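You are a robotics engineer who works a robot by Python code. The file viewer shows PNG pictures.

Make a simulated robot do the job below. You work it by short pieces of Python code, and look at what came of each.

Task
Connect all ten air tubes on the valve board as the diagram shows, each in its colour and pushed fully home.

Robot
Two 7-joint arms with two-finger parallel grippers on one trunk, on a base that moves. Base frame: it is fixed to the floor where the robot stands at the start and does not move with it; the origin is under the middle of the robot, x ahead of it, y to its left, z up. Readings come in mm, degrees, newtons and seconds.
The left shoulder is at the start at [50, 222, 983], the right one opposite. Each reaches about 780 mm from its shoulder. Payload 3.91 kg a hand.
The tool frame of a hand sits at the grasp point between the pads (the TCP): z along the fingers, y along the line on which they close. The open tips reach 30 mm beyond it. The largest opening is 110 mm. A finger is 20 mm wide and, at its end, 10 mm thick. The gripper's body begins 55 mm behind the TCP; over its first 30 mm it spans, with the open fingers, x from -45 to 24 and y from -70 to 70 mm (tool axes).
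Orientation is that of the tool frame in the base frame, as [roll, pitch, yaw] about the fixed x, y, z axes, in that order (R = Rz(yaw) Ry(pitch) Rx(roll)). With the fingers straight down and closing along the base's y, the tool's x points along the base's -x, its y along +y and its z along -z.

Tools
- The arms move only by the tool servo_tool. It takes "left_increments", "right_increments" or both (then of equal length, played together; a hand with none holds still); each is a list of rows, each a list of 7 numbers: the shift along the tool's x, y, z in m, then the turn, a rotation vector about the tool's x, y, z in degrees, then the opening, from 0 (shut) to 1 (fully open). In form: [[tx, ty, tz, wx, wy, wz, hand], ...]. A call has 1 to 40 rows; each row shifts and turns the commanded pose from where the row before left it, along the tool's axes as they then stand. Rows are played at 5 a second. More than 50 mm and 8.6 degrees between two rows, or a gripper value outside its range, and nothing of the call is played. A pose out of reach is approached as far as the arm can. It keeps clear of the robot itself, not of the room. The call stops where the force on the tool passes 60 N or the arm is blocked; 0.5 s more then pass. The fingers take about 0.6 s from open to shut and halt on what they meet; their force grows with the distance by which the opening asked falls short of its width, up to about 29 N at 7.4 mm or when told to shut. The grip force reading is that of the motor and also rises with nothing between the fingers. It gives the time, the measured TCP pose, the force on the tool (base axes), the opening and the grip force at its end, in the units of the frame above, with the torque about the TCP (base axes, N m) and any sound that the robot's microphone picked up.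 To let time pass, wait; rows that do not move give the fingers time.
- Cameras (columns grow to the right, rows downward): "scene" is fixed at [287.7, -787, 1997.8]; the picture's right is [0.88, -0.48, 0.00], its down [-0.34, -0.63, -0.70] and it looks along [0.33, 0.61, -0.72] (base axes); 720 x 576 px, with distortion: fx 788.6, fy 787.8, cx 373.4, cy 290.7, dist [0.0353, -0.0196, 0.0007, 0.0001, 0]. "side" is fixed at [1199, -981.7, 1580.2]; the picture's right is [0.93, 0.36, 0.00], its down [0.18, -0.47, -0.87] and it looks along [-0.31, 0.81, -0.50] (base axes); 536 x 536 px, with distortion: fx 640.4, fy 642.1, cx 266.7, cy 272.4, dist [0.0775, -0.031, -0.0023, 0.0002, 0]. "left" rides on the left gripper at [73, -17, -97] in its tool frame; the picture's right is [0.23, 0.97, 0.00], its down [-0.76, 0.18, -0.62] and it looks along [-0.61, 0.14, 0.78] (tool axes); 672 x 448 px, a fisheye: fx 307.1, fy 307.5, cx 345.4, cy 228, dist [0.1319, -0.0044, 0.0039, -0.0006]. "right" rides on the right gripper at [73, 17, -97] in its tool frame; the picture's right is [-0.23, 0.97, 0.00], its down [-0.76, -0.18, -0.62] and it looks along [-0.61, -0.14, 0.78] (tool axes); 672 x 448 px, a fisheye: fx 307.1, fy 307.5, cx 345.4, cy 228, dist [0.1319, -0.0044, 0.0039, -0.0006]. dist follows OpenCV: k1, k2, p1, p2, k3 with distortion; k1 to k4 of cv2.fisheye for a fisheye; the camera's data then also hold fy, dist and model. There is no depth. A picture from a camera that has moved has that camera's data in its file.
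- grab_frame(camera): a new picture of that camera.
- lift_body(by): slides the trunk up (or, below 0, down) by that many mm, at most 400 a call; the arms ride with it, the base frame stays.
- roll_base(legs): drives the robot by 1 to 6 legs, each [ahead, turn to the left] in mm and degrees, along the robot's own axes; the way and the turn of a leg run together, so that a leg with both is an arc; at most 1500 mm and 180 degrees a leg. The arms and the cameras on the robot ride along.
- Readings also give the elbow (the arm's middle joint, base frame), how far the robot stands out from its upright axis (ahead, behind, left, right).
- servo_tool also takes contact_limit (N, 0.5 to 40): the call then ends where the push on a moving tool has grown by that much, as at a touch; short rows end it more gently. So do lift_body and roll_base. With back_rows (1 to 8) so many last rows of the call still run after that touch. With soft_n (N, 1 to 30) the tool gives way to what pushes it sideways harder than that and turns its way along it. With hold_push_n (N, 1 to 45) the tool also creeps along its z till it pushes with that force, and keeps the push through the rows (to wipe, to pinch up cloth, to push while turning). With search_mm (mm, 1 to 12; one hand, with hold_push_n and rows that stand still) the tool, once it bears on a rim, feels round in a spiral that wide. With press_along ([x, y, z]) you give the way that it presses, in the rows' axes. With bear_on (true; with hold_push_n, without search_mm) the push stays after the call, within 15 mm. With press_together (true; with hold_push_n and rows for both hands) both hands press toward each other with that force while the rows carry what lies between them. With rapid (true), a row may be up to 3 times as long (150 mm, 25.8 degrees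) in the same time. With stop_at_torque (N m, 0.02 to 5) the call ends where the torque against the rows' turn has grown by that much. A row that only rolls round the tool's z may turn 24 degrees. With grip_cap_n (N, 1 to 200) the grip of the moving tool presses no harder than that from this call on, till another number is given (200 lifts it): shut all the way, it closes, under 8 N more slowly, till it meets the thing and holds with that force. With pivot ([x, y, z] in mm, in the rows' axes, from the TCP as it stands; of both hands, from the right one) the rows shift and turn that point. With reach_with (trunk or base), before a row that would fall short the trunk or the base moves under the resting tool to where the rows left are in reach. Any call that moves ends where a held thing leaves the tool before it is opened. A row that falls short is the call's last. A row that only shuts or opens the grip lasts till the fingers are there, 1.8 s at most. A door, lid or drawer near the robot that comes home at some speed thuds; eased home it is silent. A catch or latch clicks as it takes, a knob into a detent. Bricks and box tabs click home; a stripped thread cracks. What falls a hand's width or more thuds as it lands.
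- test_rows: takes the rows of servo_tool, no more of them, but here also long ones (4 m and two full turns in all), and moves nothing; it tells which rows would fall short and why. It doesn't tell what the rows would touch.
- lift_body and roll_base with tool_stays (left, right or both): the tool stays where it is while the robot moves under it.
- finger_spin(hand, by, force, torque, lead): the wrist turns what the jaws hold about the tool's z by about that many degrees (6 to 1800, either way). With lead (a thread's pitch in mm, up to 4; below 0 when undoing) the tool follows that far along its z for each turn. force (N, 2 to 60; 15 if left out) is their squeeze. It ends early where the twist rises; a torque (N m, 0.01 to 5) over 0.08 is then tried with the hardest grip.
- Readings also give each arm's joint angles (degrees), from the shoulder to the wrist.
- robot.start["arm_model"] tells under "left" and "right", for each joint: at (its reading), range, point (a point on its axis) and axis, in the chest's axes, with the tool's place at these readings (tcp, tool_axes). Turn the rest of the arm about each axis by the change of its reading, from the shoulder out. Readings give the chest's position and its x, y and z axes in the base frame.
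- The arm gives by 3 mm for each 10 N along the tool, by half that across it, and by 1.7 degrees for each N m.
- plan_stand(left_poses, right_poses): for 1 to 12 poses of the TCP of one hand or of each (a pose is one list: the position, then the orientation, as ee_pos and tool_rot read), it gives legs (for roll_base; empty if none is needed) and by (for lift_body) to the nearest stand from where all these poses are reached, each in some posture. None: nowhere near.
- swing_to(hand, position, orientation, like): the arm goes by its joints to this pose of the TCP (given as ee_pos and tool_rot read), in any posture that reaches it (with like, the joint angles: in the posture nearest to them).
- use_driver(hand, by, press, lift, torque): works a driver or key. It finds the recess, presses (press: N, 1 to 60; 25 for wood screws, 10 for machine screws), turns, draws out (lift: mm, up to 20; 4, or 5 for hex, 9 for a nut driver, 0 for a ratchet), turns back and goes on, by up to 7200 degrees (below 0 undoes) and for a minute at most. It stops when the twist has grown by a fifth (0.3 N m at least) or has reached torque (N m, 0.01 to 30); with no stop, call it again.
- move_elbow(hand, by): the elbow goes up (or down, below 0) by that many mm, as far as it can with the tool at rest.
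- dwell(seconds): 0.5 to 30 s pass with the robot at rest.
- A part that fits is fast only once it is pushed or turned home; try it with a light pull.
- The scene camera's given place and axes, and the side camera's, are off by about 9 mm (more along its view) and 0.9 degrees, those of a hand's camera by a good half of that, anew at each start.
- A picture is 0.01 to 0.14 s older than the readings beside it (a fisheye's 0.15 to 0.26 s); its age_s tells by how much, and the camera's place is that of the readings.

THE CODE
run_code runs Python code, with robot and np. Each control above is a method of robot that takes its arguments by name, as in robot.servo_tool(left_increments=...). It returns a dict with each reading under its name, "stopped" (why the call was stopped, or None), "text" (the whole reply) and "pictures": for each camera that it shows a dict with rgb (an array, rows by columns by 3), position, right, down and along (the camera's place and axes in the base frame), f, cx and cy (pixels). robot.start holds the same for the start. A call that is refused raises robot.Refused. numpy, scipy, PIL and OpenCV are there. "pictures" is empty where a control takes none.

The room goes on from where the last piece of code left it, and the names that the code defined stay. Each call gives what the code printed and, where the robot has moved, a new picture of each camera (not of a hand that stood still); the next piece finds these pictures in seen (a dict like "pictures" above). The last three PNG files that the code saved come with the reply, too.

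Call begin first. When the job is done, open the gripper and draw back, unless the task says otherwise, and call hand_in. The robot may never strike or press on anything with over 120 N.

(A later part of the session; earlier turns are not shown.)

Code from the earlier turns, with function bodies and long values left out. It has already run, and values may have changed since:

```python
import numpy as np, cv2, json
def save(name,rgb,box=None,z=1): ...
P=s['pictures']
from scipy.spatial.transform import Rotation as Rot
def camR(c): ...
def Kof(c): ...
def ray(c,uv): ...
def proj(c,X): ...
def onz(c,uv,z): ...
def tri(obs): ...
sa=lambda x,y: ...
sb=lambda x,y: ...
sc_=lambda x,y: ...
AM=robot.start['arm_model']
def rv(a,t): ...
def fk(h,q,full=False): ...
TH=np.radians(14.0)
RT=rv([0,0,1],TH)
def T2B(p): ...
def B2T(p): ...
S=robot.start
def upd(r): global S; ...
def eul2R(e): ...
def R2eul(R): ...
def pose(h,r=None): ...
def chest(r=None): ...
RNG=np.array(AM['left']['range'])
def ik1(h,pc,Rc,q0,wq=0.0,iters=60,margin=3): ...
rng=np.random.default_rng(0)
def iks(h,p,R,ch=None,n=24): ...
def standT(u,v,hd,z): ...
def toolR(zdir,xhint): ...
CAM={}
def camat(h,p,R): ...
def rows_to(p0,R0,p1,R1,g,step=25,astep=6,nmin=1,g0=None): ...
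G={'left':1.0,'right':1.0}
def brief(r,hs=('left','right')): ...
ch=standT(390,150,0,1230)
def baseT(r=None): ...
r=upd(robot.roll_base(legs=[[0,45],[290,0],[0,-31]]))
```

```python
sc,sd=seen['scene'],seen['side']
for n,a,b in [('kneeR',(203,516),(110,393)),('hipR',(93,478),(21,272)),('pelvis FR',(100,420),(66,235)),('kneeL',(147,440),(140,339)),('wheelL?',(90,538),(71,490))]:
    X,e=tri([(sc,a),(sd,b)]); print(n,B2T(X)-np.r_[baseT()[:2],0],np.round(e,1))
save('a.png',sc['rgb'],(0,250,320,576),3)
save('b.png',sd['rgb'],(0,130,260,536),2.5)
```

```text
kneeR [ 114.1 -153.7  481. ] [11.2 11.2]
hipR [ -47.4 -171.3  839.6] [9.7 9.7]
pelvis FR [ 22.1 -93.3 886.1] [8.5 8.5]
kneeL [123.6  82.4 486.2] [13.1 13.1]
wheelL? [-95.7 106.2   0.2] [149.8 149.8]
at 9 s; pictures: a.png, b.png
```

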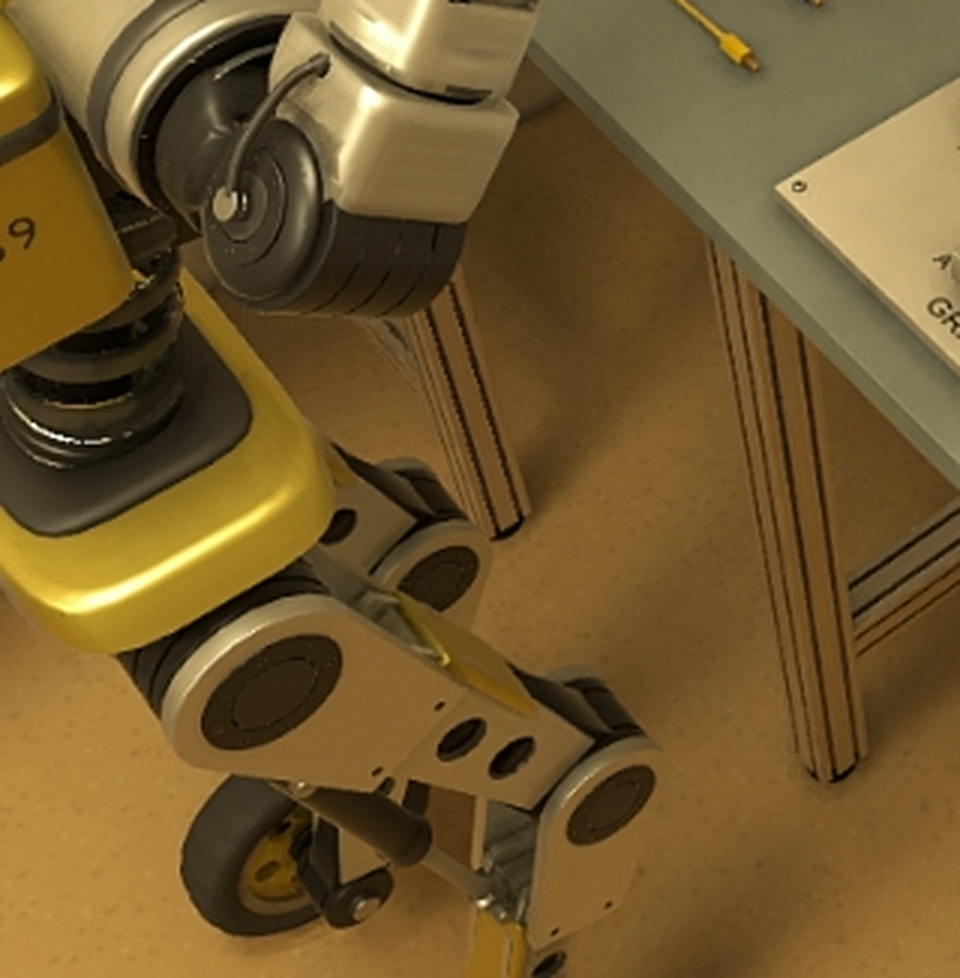

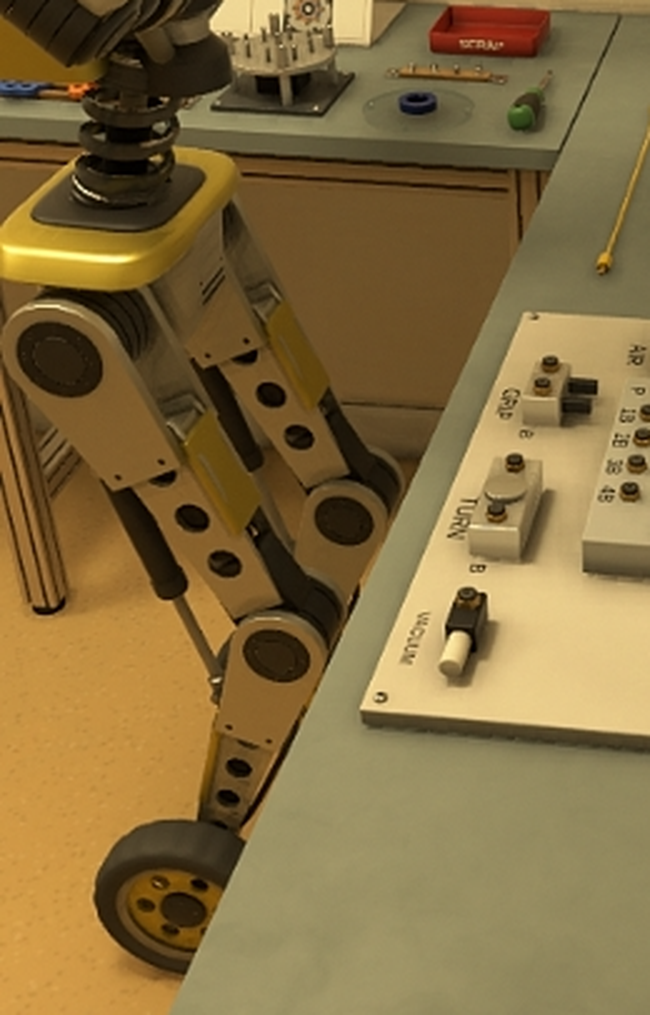

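```python
r=upd(robot.lift_body(by=40))
r=upd(robot.roll_base(legs=[[140,0]],contact_limit=20)); brief(r); print(baseT())
R=RT@toolR([0.5,0,-1],[1,0,0])
for pt in ([820,420,1300],[1028,430,1200]):
    for m,q,el in iks('left',T2B(pt),R)[:8]: print(pt,round(m),q,B2T(el))
```

```text
t=13.0 stopped=stopped in leg 1: the robot was blocked (the scanner: something stands in the base's way); the commanded pose is now the measured one
 l T[ 606.9  620.8 1363.9] rot[ 179.9    0.  -165.7] F[-0.5 -0.2  0. ] w=109.9 gf=0.0 q[   4  130   16   75  128 -116   -2]
 r T[ 636.6  205.9 1388.1] rot[ 180.    -0.1 -165.8] F[ 0.5  0.3 -0.5] w=110.1 gf=0.1 q[ 138   -4  -84   56  -48  116 -108]
 stops so far: 1 | stopped in leg 1: the robot was blocked (the scanner: something stands in the base's way); the commanded pose is now the measured one
[299.3 147.4   0.5]
[820, 420, 1300] 31 [ 137.5   44.6 -112.3   83.6  -74.4   84.5   35.1] [ 504.9  569.5 1379.9]
[820, 420, 1300] 15 [115.9  46.2 -79.2  83.6 -91.6 100.1  37. ] [ 543.9  574.9 1318.8]
[820, 420, 1300] 7 [ -32.2  140.    50.3   83.6  116.2  -75.9 -148.2] [ 484.9  553.  1413.9]
[820, 420, 1300] 4 [ 101.6   42.   -56.5   83.6   75.5 -111.3 -144.6] [ 572.8  560.6 1276.9]
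[820, 420, 1300] 3 [ 101.3   41.9  -56.1   83.7 -104.7  111.6   35.4] [ 573.2  560.4 1276. ]
[820, 420, 1300] 3 [ 101.    41.7  -55.5   83.6   74.9 -111.9 -144.8] [ 574.2  559.5 1275. ]
[820, 420, 1300] 3 [-62.9 133.7  98.9  83.6 -90.6  99.2  37.1] [ 541.6  575.5 1322. ]
[820, 420, 1300] 3 [ 100.9   41.6  -55.3   83.6 -105.2  112.    35.2] [ 574.4  559.4 1274.6]
at 13 s; pictures: scene, right, left, side
```

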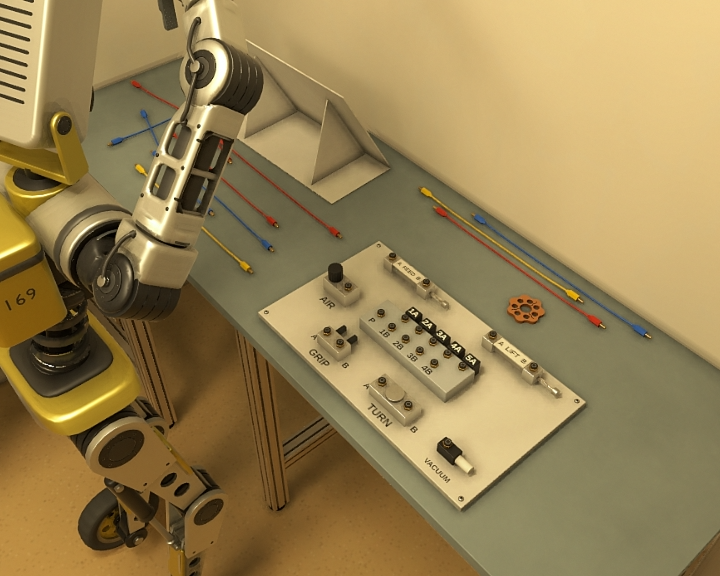

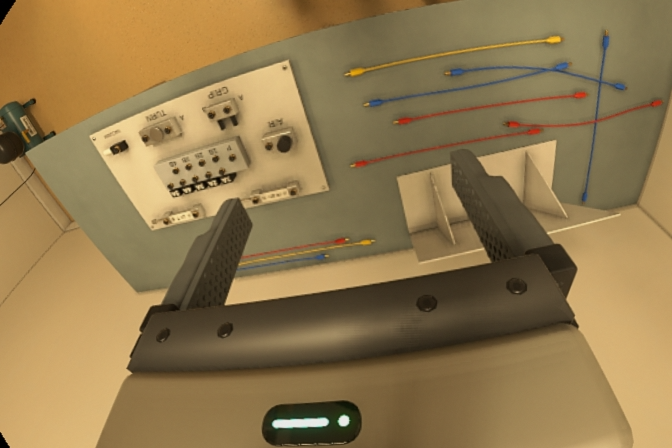

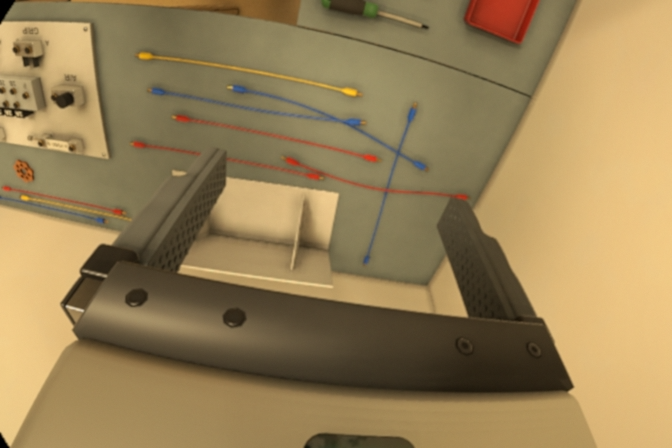

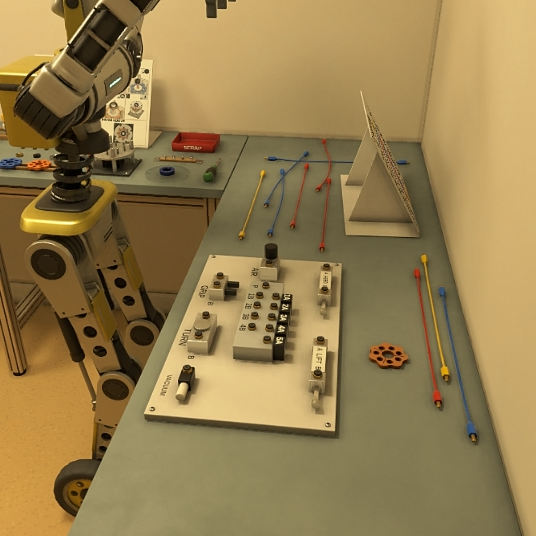

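```python
r=upd(robot.roll_base(legs=[[0,-45]])); brief(r); print(baseT())
R=RT@toolR([0.3,0,-1],[1,0,0])
for pt in ([850,400,1300],[1030,440,1200]):
    for m,q,el in iks('left',T2B(pt),R)[:6]: print(pt,round(m),q,B2T(el))
```

```text
t=15.7 stopped=None
 l T[ 847.1  272.9 1364.2] rot[180.    0.  149.9] F[-0.5  0.   0.3] w=109.9 gf=0.1 q[   4  130   16   75  128 -116   -2]
 r T[ 579.4  -45.2 1388.6] rot[-180.     0.1  149.8] F[ 0.6 -0.1  0. ] w=110.1 gf=0.0 q[ 138   -4  -84   56  -48  116 -108]
 stops so far: 1
[296.8 148.6 -44.1]
[850, 400, 1300] 17 [ 126.3    5.    64.5   95.9 -113.7  -97.7  112.8] [ 687.   145.1 1400.7]
[850, 400, 1300] 7 [  38.5  140.2  -29.8   95.9  123.1  -88.  -155.5] [ 537.8  504.5 1403.9]
[850, 400, 1300] 5 [115.4  11.4  54.2  95.9  76.7 110.  -71.4] [ 725.2  151.3 1353.3]
[850, 400, 1300] 4 [ 54.2 118.2 -19.4  95.9 -77.2 110.8  34.2] [ 603.3  534.5 1313.3]
[850, 400, 1300] 4 [114.5  12.1  53.4  95.9  77.6 111.2 -71.7] [ 728.3  152.6 1349. ]
[850, 400, 1300] 4 [114.3  12.2  53.2  95.9  77.8 111.4 -71.7] [ 728.9  153.  1348.2]
[1030, 440, 1200] 35 [135.2  31.9 102.3  54.9  47.9  72.3 -38.1] [ 735.3  279.7 1388. ]
[1030, 440, 1200] 30 [ 135.1   31.9  102.1   54.9 -131.9  -72.4  141.8] [ 735.4  279.3 1387.8]
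[1030, 440, 1200] 28 [116.2  31.6  80.   54.9 -98.7 -87.4 134.6] [ 765.4  249.  1329.5]
[1030, 440, 1200] 26 [ 138.3   32.6  106.    54.9 -138.1  -70.3  144. ] [ 730.1  288.3 1394.9]
[1030, 440, 1200] 24 [112.5  32.3  75.6  54.9 -92.4 -90.7 134.3] [ 770.3  247.8 1315.9]
[1030, 440, 1200] 23 [110.5  32.8  73.3  54.9 -89.  -92.5 134.2] [ 772.8  247.9 1308.4]
at 16 s; pictures: scene, right, left, side
```

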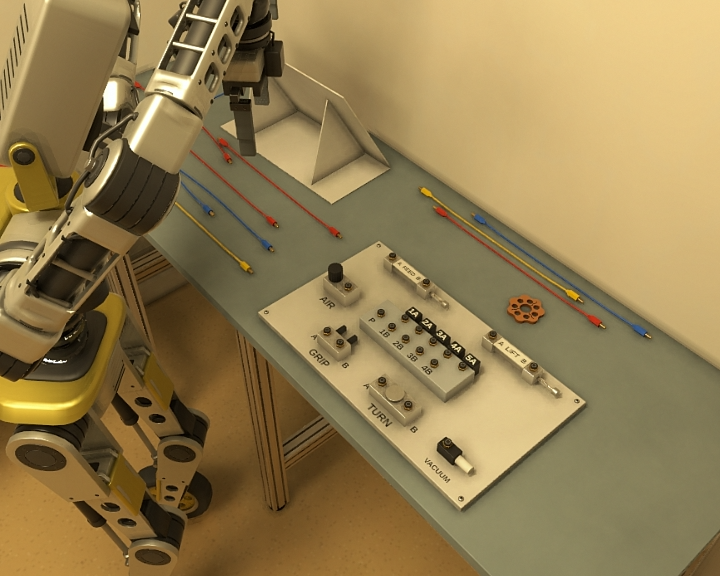

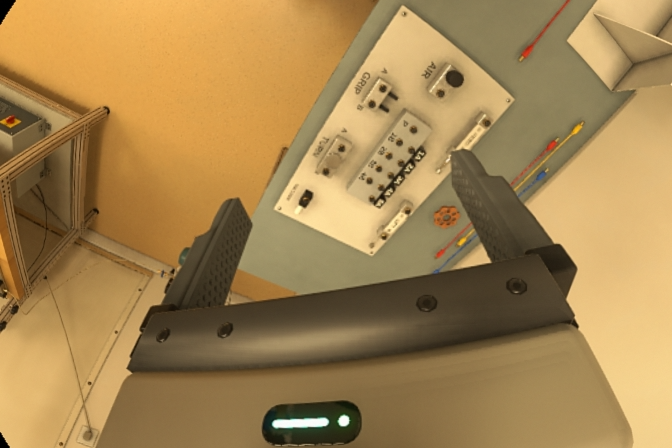

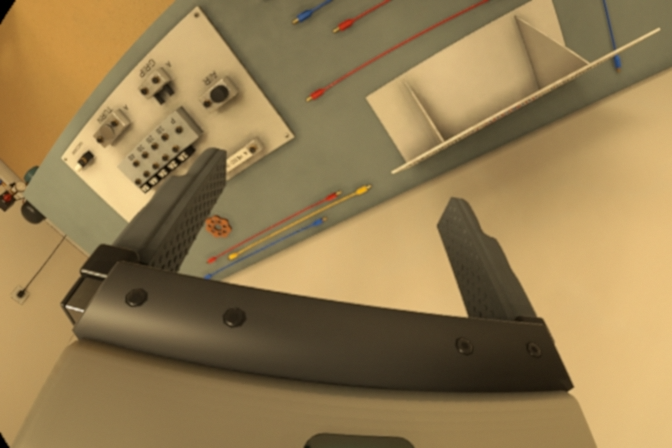

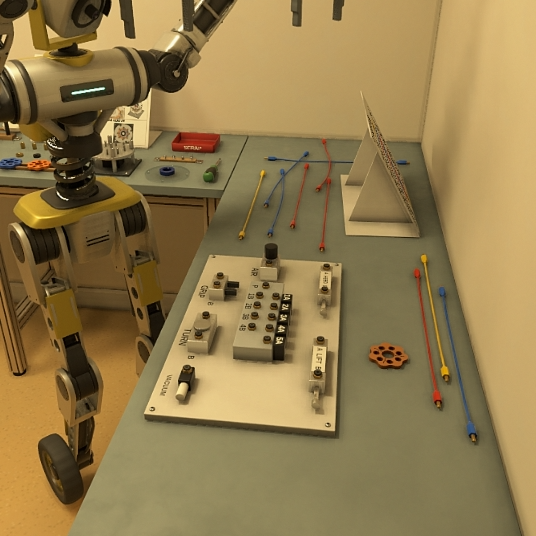

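```python
def swing(h,pT,RTt,like=None):
    kw=dict(hand=h,position=[float(a) for a in T2B(pT)],orientation=[float(a) for a in R2eul(RT@RTt)])
    if like is not None: kw['like']=[float(a) for a in like]
    r=upd(robot.swing_to(**kw)); CMD[h]=(T2B(pT),RT@RTt) if not r['stopped'] else None; return r
CMD={'left':None,'right':None}
def poseT(h,r=None):
    p,R=pose(h,r); return B2T(p),RT.T@R
def go(h,pT,RTt=None,g=None,step=25,astep=6,test=True,nmin=1,tail=0,**kw):
    p0,R0=pose(h); R1=R0 if RTt is None else RT@RTt
    if g is not None: G[h]=g
    rows=rows_to(p0,R0,T2B(pT),R1,G[h],step,astep,nmin)+[[0,0,0,0,0,0,float(G[h])]]*tail
    for i in range(0,len(rows),40):
        a={h+'_increments':rows[i:i+40]}
        r=upd(robot.servo_tool(**a,**kw))
        if r['stopped']: break
    return r
def testgo(h,pT,RTt=None):
    p0,R0=pose(h); R1=R0 if RTt is None else RT@RTt
    rows=rows_to(p0,R0,T2B(pT),R1,G[h],40,8)
    return robot.test_rows(**{h+'_increments':rows})['text']
Rv=toolR([0.3,0,-1],[1,0,0])
r=swing('left',[850,400,1300],Rv,like=[38.5,140.2,-29.8,95.9,123.1,-88.,-155.5]); brief(r,['left'])
print(testgo('left',[1030,440,1220],Rv))
```

```text
t=19.2 stopped=None
 l T[ 849.8  400.9 1298.5] rot[179.7 -16.7  14.1] F[ 0.4  0.3 -0.3] w=109.9 gf=0.0 q[  41  136  -28   96  119  -92 -153]
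 stops so far: 1
every row is in reach
at 19 s; pictures: scene, left, side
```

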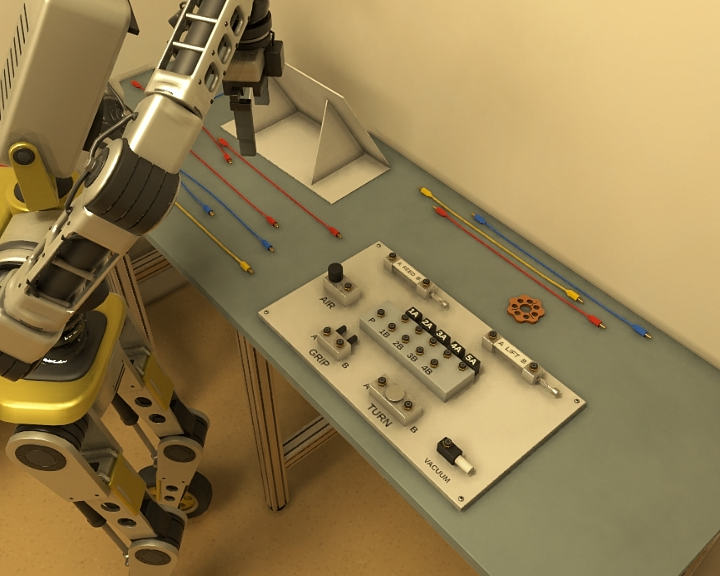

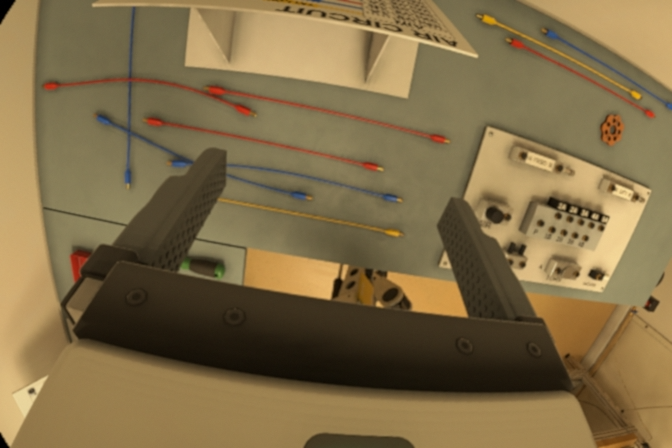

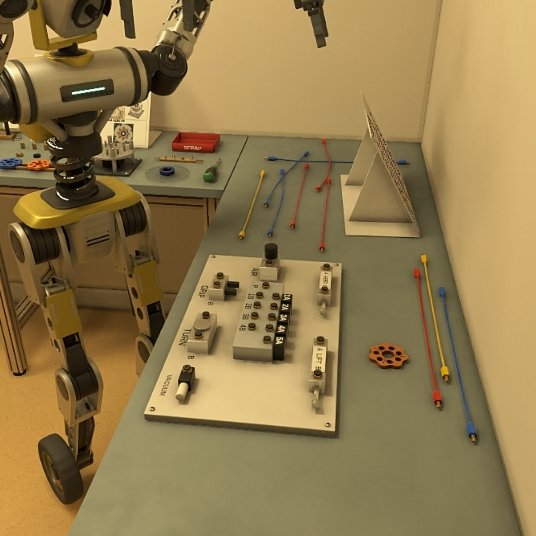

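```python
FR={}
def grab(cam,name=None):
    r=robot.grab_frame(camera=cam); c=r['pictures'][cam]
    if cam in('left','right'):
        c['p'],c['R']=pose(cam,r if cam+'_ee_pos' in r else S)
    c['cam']=cam
    if name: FR[name]=c
    return c
grab('left','L0')
r=go('left',[1050,430,1200],Rv,tail=2); brief(r,['left'])
c=grab('left','L1')
save('a.png',c['rgb'][::-1,::-1],(0,130,672,448),2)
```

```text
t=22.2 stopped=None
 l T[1051.2  428.9 1201.8] rot[-179.8  -16.8   13.9] F[ 0.3 -0.3  0.1] w=109.9 gf=0.1 q[ -15  109   18   47   99  -87 -172]
 left joints allow a turn about the tool's z of: [0.0, -350.0] | stops so far: 1
at 22 s; pictures: scene, left, side, a.png
```

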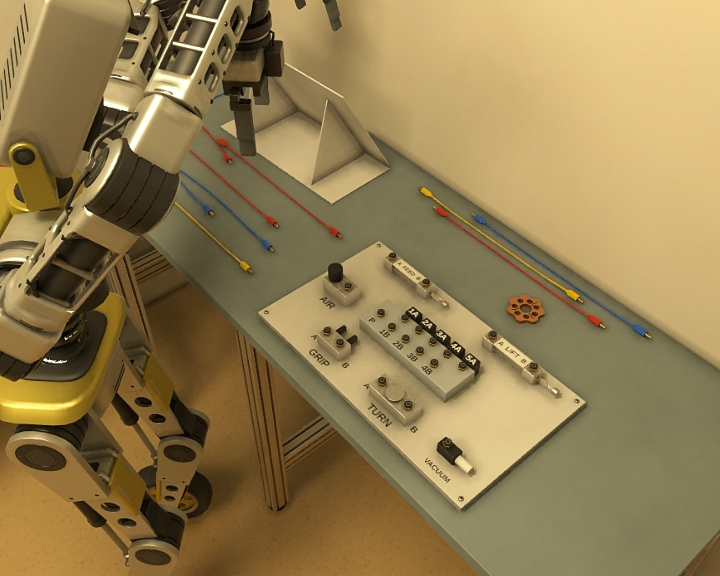

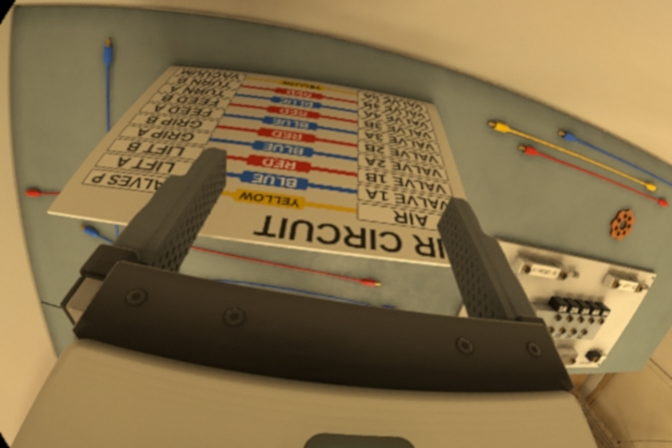

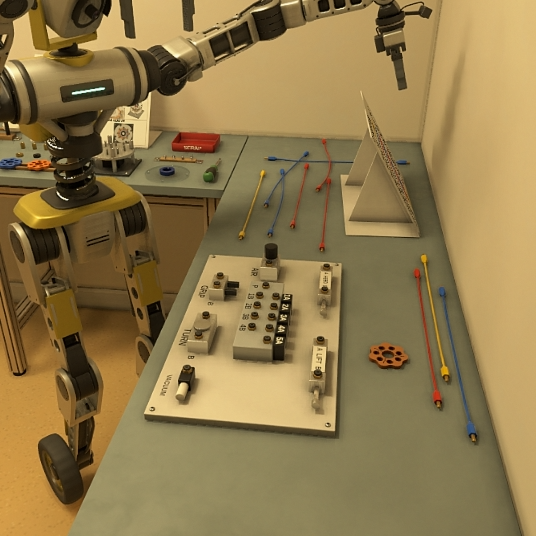

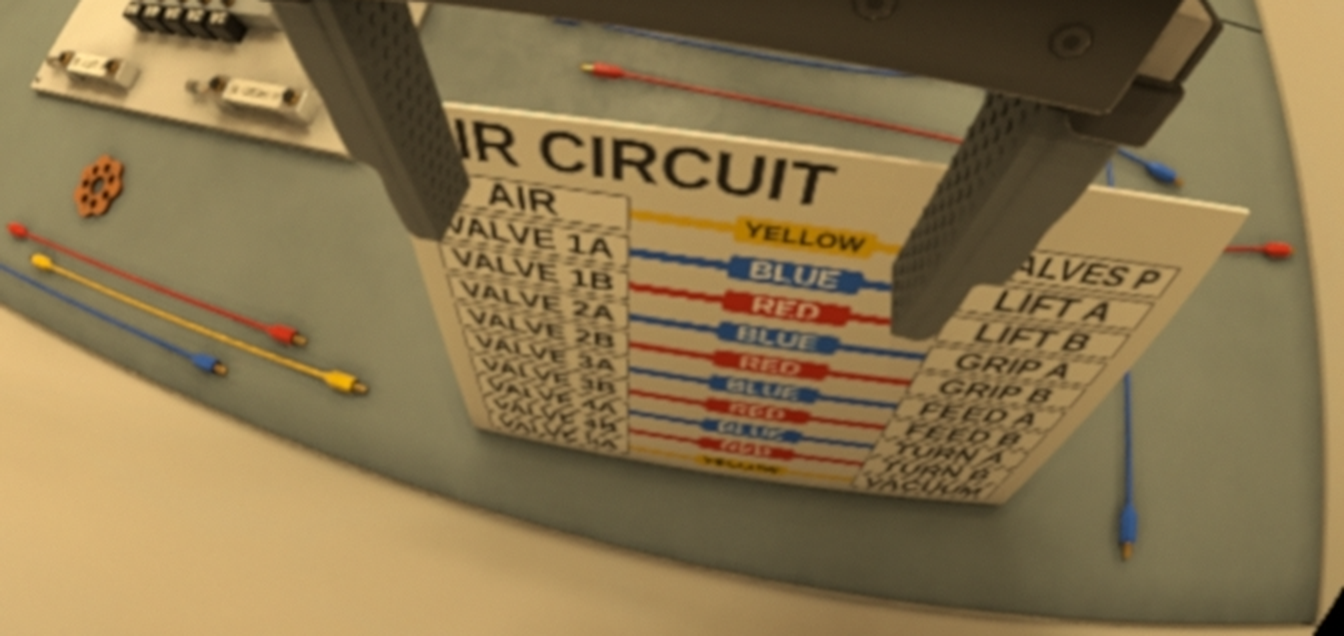

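```python
r=go('left',[1075,430,1130],Rv,tail=2,contact_limit=8); brief(r,['left'])
c=grab('left','L2')
def rect(c,o,ex,ey,w,h,s):
    X,Y=np.meshgrid(np.arange(int(w*s))/s,np.arange(int(h*s))/s)
    Pn=np.array(o)+X.reshape(-1,1)*np.array(ex)+Y.reshape(-1,1)*np.array(ey)
    uv=proj(c,Pn).astype(np.float32).reshape(X.shape+(2,))
    return cv2.remap(np.ascontiguousarray(c['rgb']),uv[...,0],uv[...,1],cv2.INTER_CUBIC)
o=np.array([900.6,482.9,1107.7]); ex=np.array([780.9,871.3,1107.7])-o; ex/=np.linalg.norm(ex); ey=np.array([1037,520.6,850])-o; ey-=ex*(ex@ey); ey/=np.linalg.norm(ey)
save('a.png',rect(c,o-20*ex-20*ey,ex,ey,450,350,2.2))
```

```text
t=25.1 stopped=None
 l T[1069.5  429.8 1136.6] rot[-179.7  -16.7   14. ] F[-0.1 -0.2  0.8] w=109.9 gf=0.0 q[ -34  102   38   45   93  -83 -173]
 left hand out of reach, approached as far as the arm can: row 4 (row 4: joint 7 at its end (1 is at the shoulder); short by 10.0 mm and 0.0 degrees) | left joints allow a turn about the tool's z of: [0.0, -340.0] | stops so far: 1
at 25 s; pictures: scene, left, side, a.png
```

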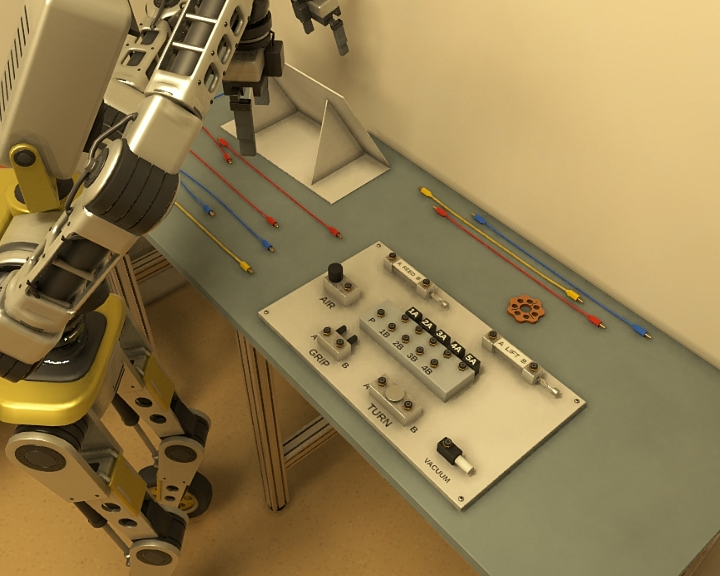

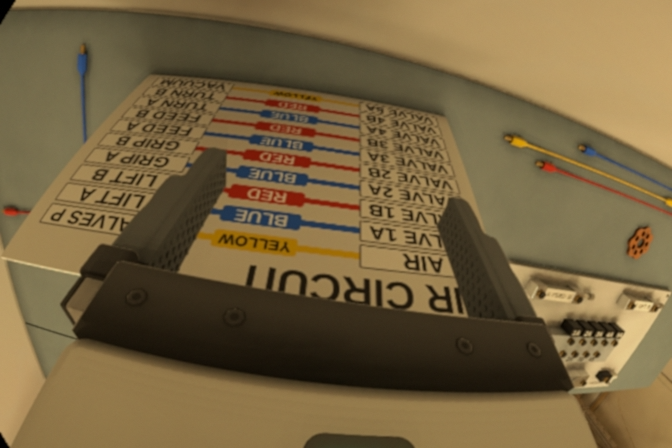

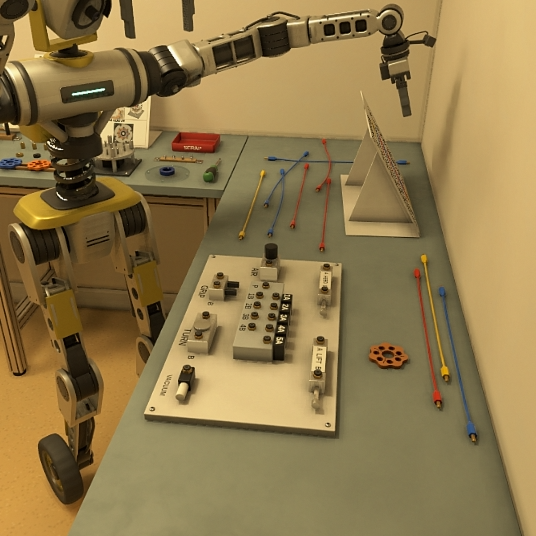

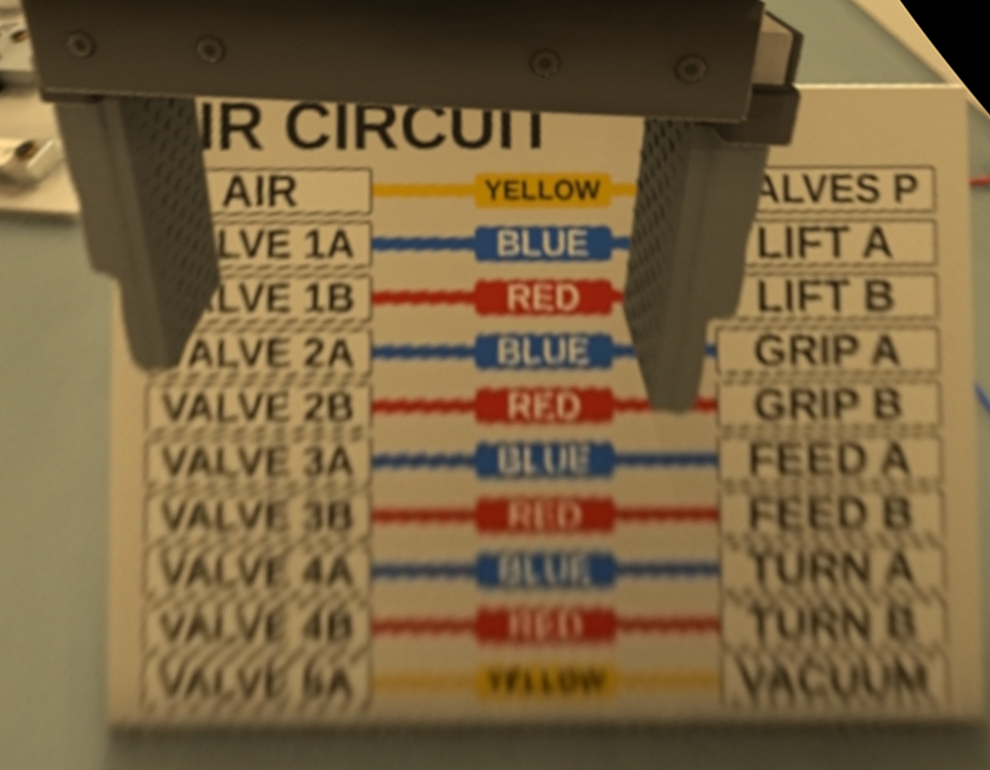

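```python
r=go('left',[1030,430,1230],Rv)
r=go('left',[860,300,1230],toolR([0.1,0,-1],[1,-0.6,0])); brief(r,['left'])
for pt,R in (([800,150,1000],toolR([0,0,-1],[0,-1,0])),([800,150,1000],toolR([0,0,-1],[-1,0,0]))):
    print(testgo('left',pt,R))
    for m,q,el in iks('left',T2B(pt),RT@R)[:5]: print(pt,round(m),q,B2T(el))
```

```text
t=29.1 stopped=None
 l T[ 860.5  299.5 1229.2] rot[-177.3   -5.   -17.3] F[ 0.1  0.5 -0.4] w=109.9 gf=0.1 q[  32  106   -5  100  105 -111 -159]
 left joints allow a turn about the tool's z of: [10.0, -350.0] | stops so far: 1
left hand would fall short: row 5, 6, 7, 8 (row 5: joint 7 at its end (1 is at the shoulder); short by 22.0 mm and 5.0 degrees; another posture of the arm reaches the last pose; with reach_with the robot looks for a place from which the rows are in reach)
[800, 150, 1000] 26 [  95.8   79.2 -102.   118.   -92.    83.9   -7.2] [ 744.4  431.6 1221.2]
[800, 150, 1000] 26 [-32.3 120.5  12.1 118.  -76.   58.1 -10. ] [ 737.9  390.  1338.2]
[800, 150, 1000] 26 [ 67.5  78.9 -70.7 118.  -95.1  89.4  -7.5] [ 742.6  432.9 1194.7]
[800, 150, 1000] 25 [-31.8 121.7  10.9 118.  -75.1  56.9 -10.4] [ 737.   386.6 1343. ]
[800, 150, 1000] 24 [ 59.5  78.2 -61.8 118.  -96.1  91.2  -7.7] [ 741.8  432.8 1186.2]
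left hand would fall short: row 3, 4, 5, 6, 7, 8, 9, 10, 11, 12, 13, 14, 15, 16, 17, 18, 19 (row 3: joint 6, 7 at its end (1 is at the shoulder); short by 6.0 mm and 3.0 degrees; another posture of the arm reaches the last pose; with reach_with the robot looks for a place from which the rows are in reach)
[800, 150, 1000] 26 [ 82.   79.4 -86.8 118.   86.5 -86.6  82.7] [ 743.8  432.5 1208.6]
[800, 150, 1000] 26 [ 77.5  79.3 -81.8 118.   86.  -87.4  82.7] [ 743.4  432.7 1204.3]
[800, 150, 1000] 26 [  94.2   79.3 -100.2  118.   -92.2   84.3  -97.2] [ 744.4  431.8 1219.7]
[800, 150, 1000] 26 [ 86.5  79.4 -91.7 118.  -93.   85.7 -97.2] [ 744.   432.3 1212.6]
[800, 150, 1000] 24 [ 62.   78.4 -64.6 118.  -95.8  90.6 -97.6] [ 742.1  432.9 1189. ]
at 29 s; pictures: scene, left, side
```

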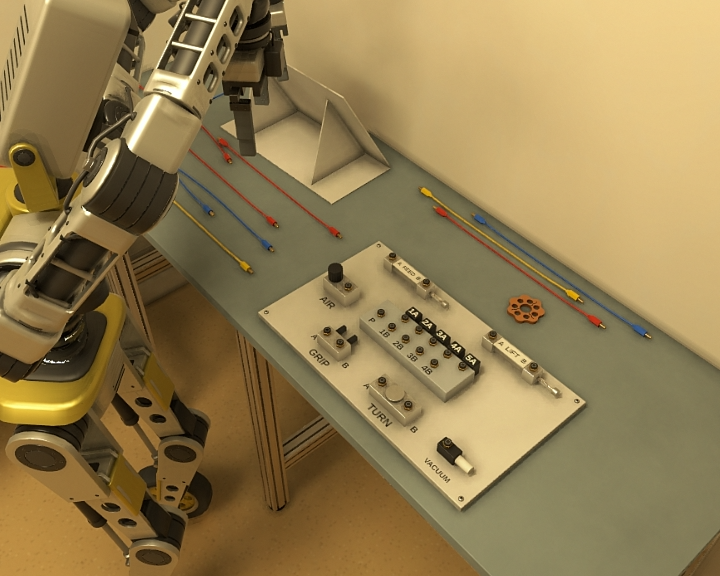

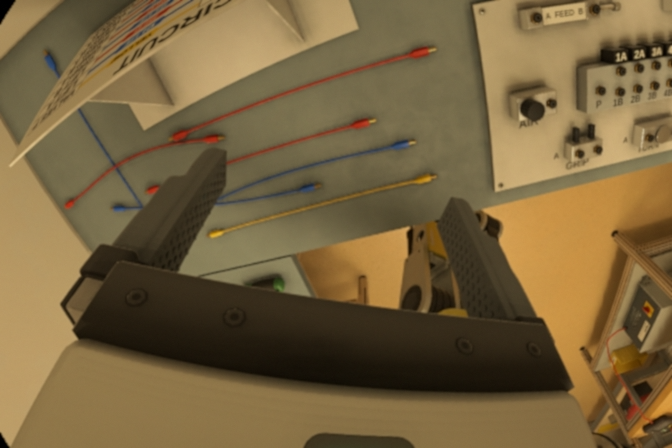

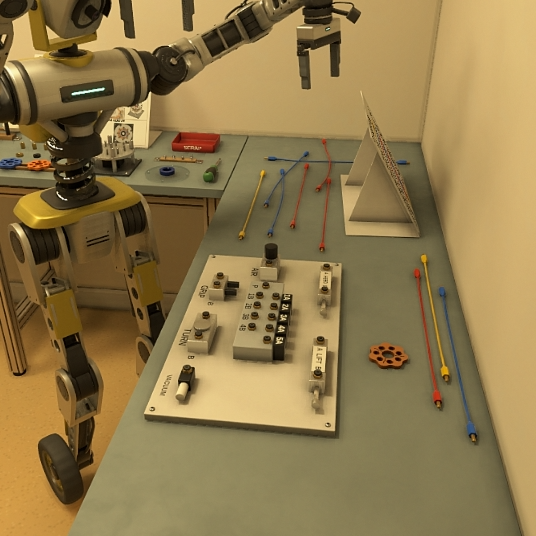

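```python
Rd=toolR([0,0,-1],[-1,0,0])
r=swing('left',[780,100,1120],Rd,like=[82,79.4,-86.8,118,86.5,-86.6,82.7]); brief(r,['left'])
grab('left','L3')
r=go('left',[870,160,930],Rd,tail=2); brief(r,['left'])
c=grab('left','L4')
save('a.png',c['rgb'],(200,0,520,260),4)
```

```text
t=34.5 stopped=None
 l T[ 779.7  100.3 1120.6] rot[-179.9    0.  -166.2] F[-0.8 -0.3 -0.6] w=109.9 gf=0.0 q[  90   68  -73  115   98 -106   92]
 stops so far: 1
t=37.0 stopped=None
 l T[870.7 159.7 928.2] rot[ 180.    -0.2 -165.9] F[ 0.  -1.   0.2] w=109.9 gf=0.0 q[ 67  75 -82  99  82 -77  69]
 left joints allow a turn about the tool's z of: [240.0, -100.0] | stops so far: 1
at 37 s; pictures: scene, left, side, a.png
```

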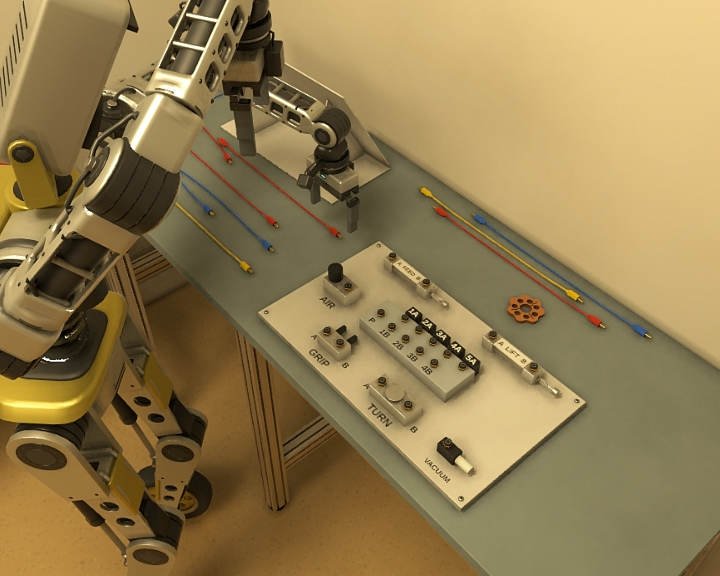

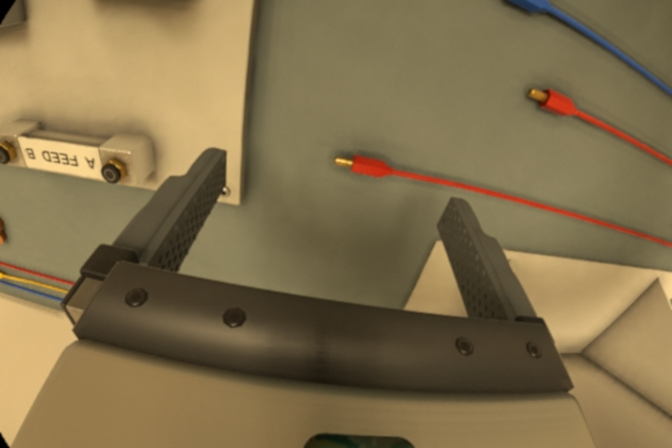

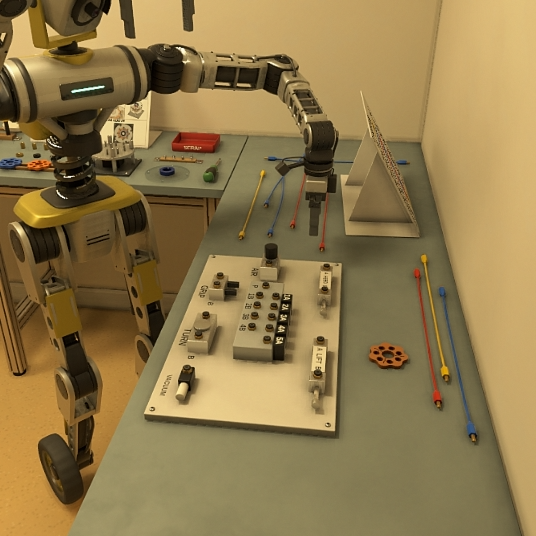

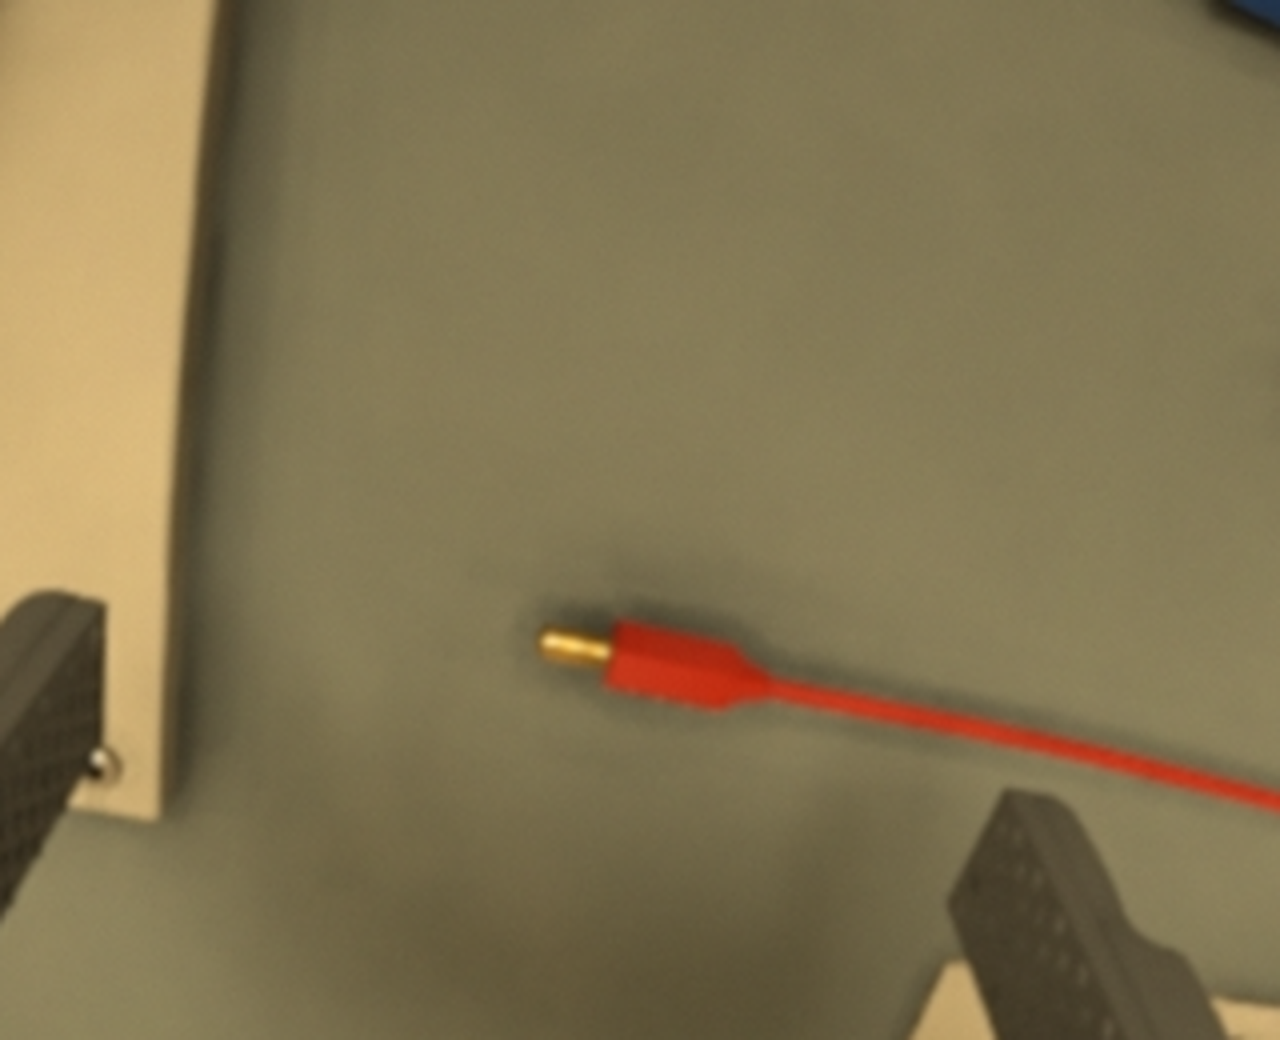

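```python
r=go('left',[800,100,1120],Rd)
def leanR(az,al):
    # hand body leans toward azimuth az (deg, T frame; 180 = toward robot), camera on the underside
    a=np.radians(az); t=np.radians(al); d=np.array([np.cos(a),np.sin(a),0])
    return toolR(-d*np.sin(t)+np.array([0,0,-np.cos(t)]),d)
def chest2T(pc,Rc):
    cp,cR=chest(); return B2T(cp+cR@np.array(pc,float)),RT.T@cR@Rc
pT,Rt=chest2T([430,230,-90],leanR(180,35))
r=go('left',pT,Rt); brief(r,['left'])
pT,Rt=chest2T([430,-230,-90],leanR(180,35))
sol=iks('right',T2B(pT),RT@Rt,n=40)
for m,q,el in sol[:12]: print(round(m),q,B2T(el))
```

```text
t=41.9 stopped=None
 l T[ 767.2   16.8 1129.6] rot[179.4  35.2 149.5] F[ 1.3 -0.2 -0.5] w=109.9 gf=0.1 q[ 89  64 -74 132  67 -88  65]
 left joints allow a turn about the tool's z of: [240.0, -110.0] | stops so far: 1
13 [  80.3   62.9  -63.8  131.1 -113.9   91.3 -116.8] [ 111.3 -332.7 1205. ]
13 [  99.5   65.3  -85.4  131.1 -110.3   83.  -113.4] [ 100.3 -329.2 1247. ]
13 [ -27.8  129.5   33.4  131.1 -100.3   52.8 -104.6] [ 103.8 -277.9 1388.8]
13 [101.7  65.3 -87.9 131.1  70.1 -82.1  67. ] [  99.4 -328.5 1251.5]
13 [-30.2 127.3  36.5 131.1  78.9 -55.4  74.8] [ 100.9 -284.3 1377.9]
13 [  81.8   63.2  -65.5  131.1 -113.6   90.6 -116.4] [ 110.3 -332.6 1208.5]
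13 [ 93.4  64.9 -78.6 131.2  68.6 -85.6  65.7] [ 103.  -330.8 1234.2]
12 [  61.    55.2  -41.   131.1 -120.   102.8 -122.6] [ 135.5 -328.5 1147.5]
11 [  59.5   54.2  -39.1  131.1   59.3 -104.    56.7] [ 138.7 -327.4 1141.6]
8 [  56.    51.4  -34.6  131.1 -122.8  107.  -125.2] [ 147.3 -324.  1126.8]
7 [ -58.7  116.    70.2  131.1 -106.9   73.9 -110.3] [  94.4 -319.6 1292.6]
7 [ -58.8  115.9   70.4  131.1 -106.9   74.  -110.3] [  94.4 -319.7 1292.3]
at 42 s; pictures: scene, left, side
```

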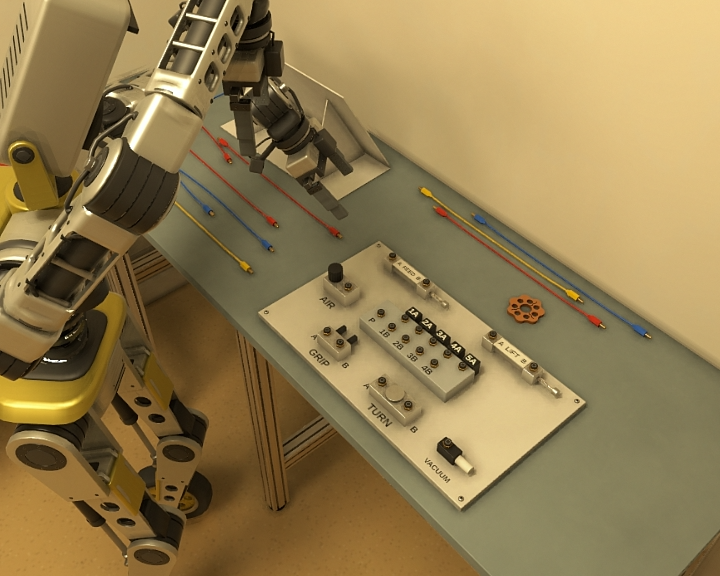

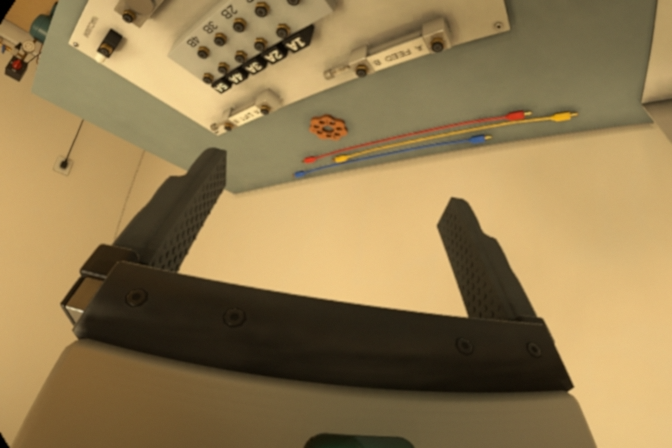

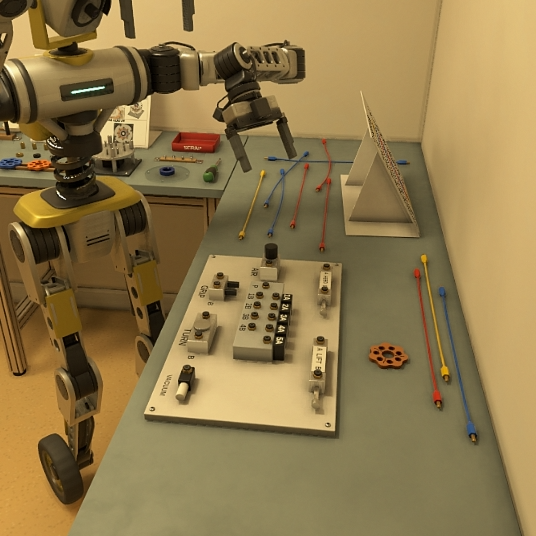

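```python
r=swing('right',pT,Rt,like=[89,64,-74,131,67,-88,63]); brief(r,['right'])
def wrap(a): return (a+180)%360-180
def drive(u,v,hd,back=False,**kw):
    b=baseT(); d=np.array([u,v])-b[:2]; L=np.linalg.norm(d)
    legs=[]; cur=b[2]
    if L>8:
        a=np.degrees(np.arctan2(d[1],d[0]))
        if back: a=wrap(a+180); L=-L
        if abs(wrap(a-cur))>0.5: legs.append([0,float(wrap(a-cur))])
        legs.append([float(L),0]); cur=a
    if abs(wrap(hd-cur))>0.5: legs.append([0,float(wrap(hd-cur))])
    r=upd(robot.roll_base(legs=legs,**kw)); print('drive',np.round(legs).tolist(),'->',baseT(),r['stopped']); return r
r=drive(280,-230,0); brief(r)
```

```text
t=47.0 stopped=None
 r T[ 448.3 -312.7 1131.5] rot[179.8  34.8 149.8] F[-0.1  0.5 -0.8] w=110.1 gf=0.0 q[ 87  64 -72 131  68 -88  64]
 stops so far: 1
drive [[0.0, -48.0], [379.0, 0.0], [0.0, 93.0]] -> [ 289.9 -227.8    2.4] None
t=55.5 stopped=None
 l T[ 710.9   15.8 1128.7] rot[ 179.5   35.1 -164.1] F[-0.1 -0.2  0.1] w=109.9 gf=0.1 q[ 90  64 -76 132  68 -87  66]
 r T[ 730.6 -441.  1132.5] rot[-180.    34.8 -163.7] F[-0.7 -0.  -0.6] w=110.1 gf=0.1 q[ 87  64 -71 131  68 -88  64]
 stops so far: 1
at 56 s; pictures: scene, right, left, side
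```

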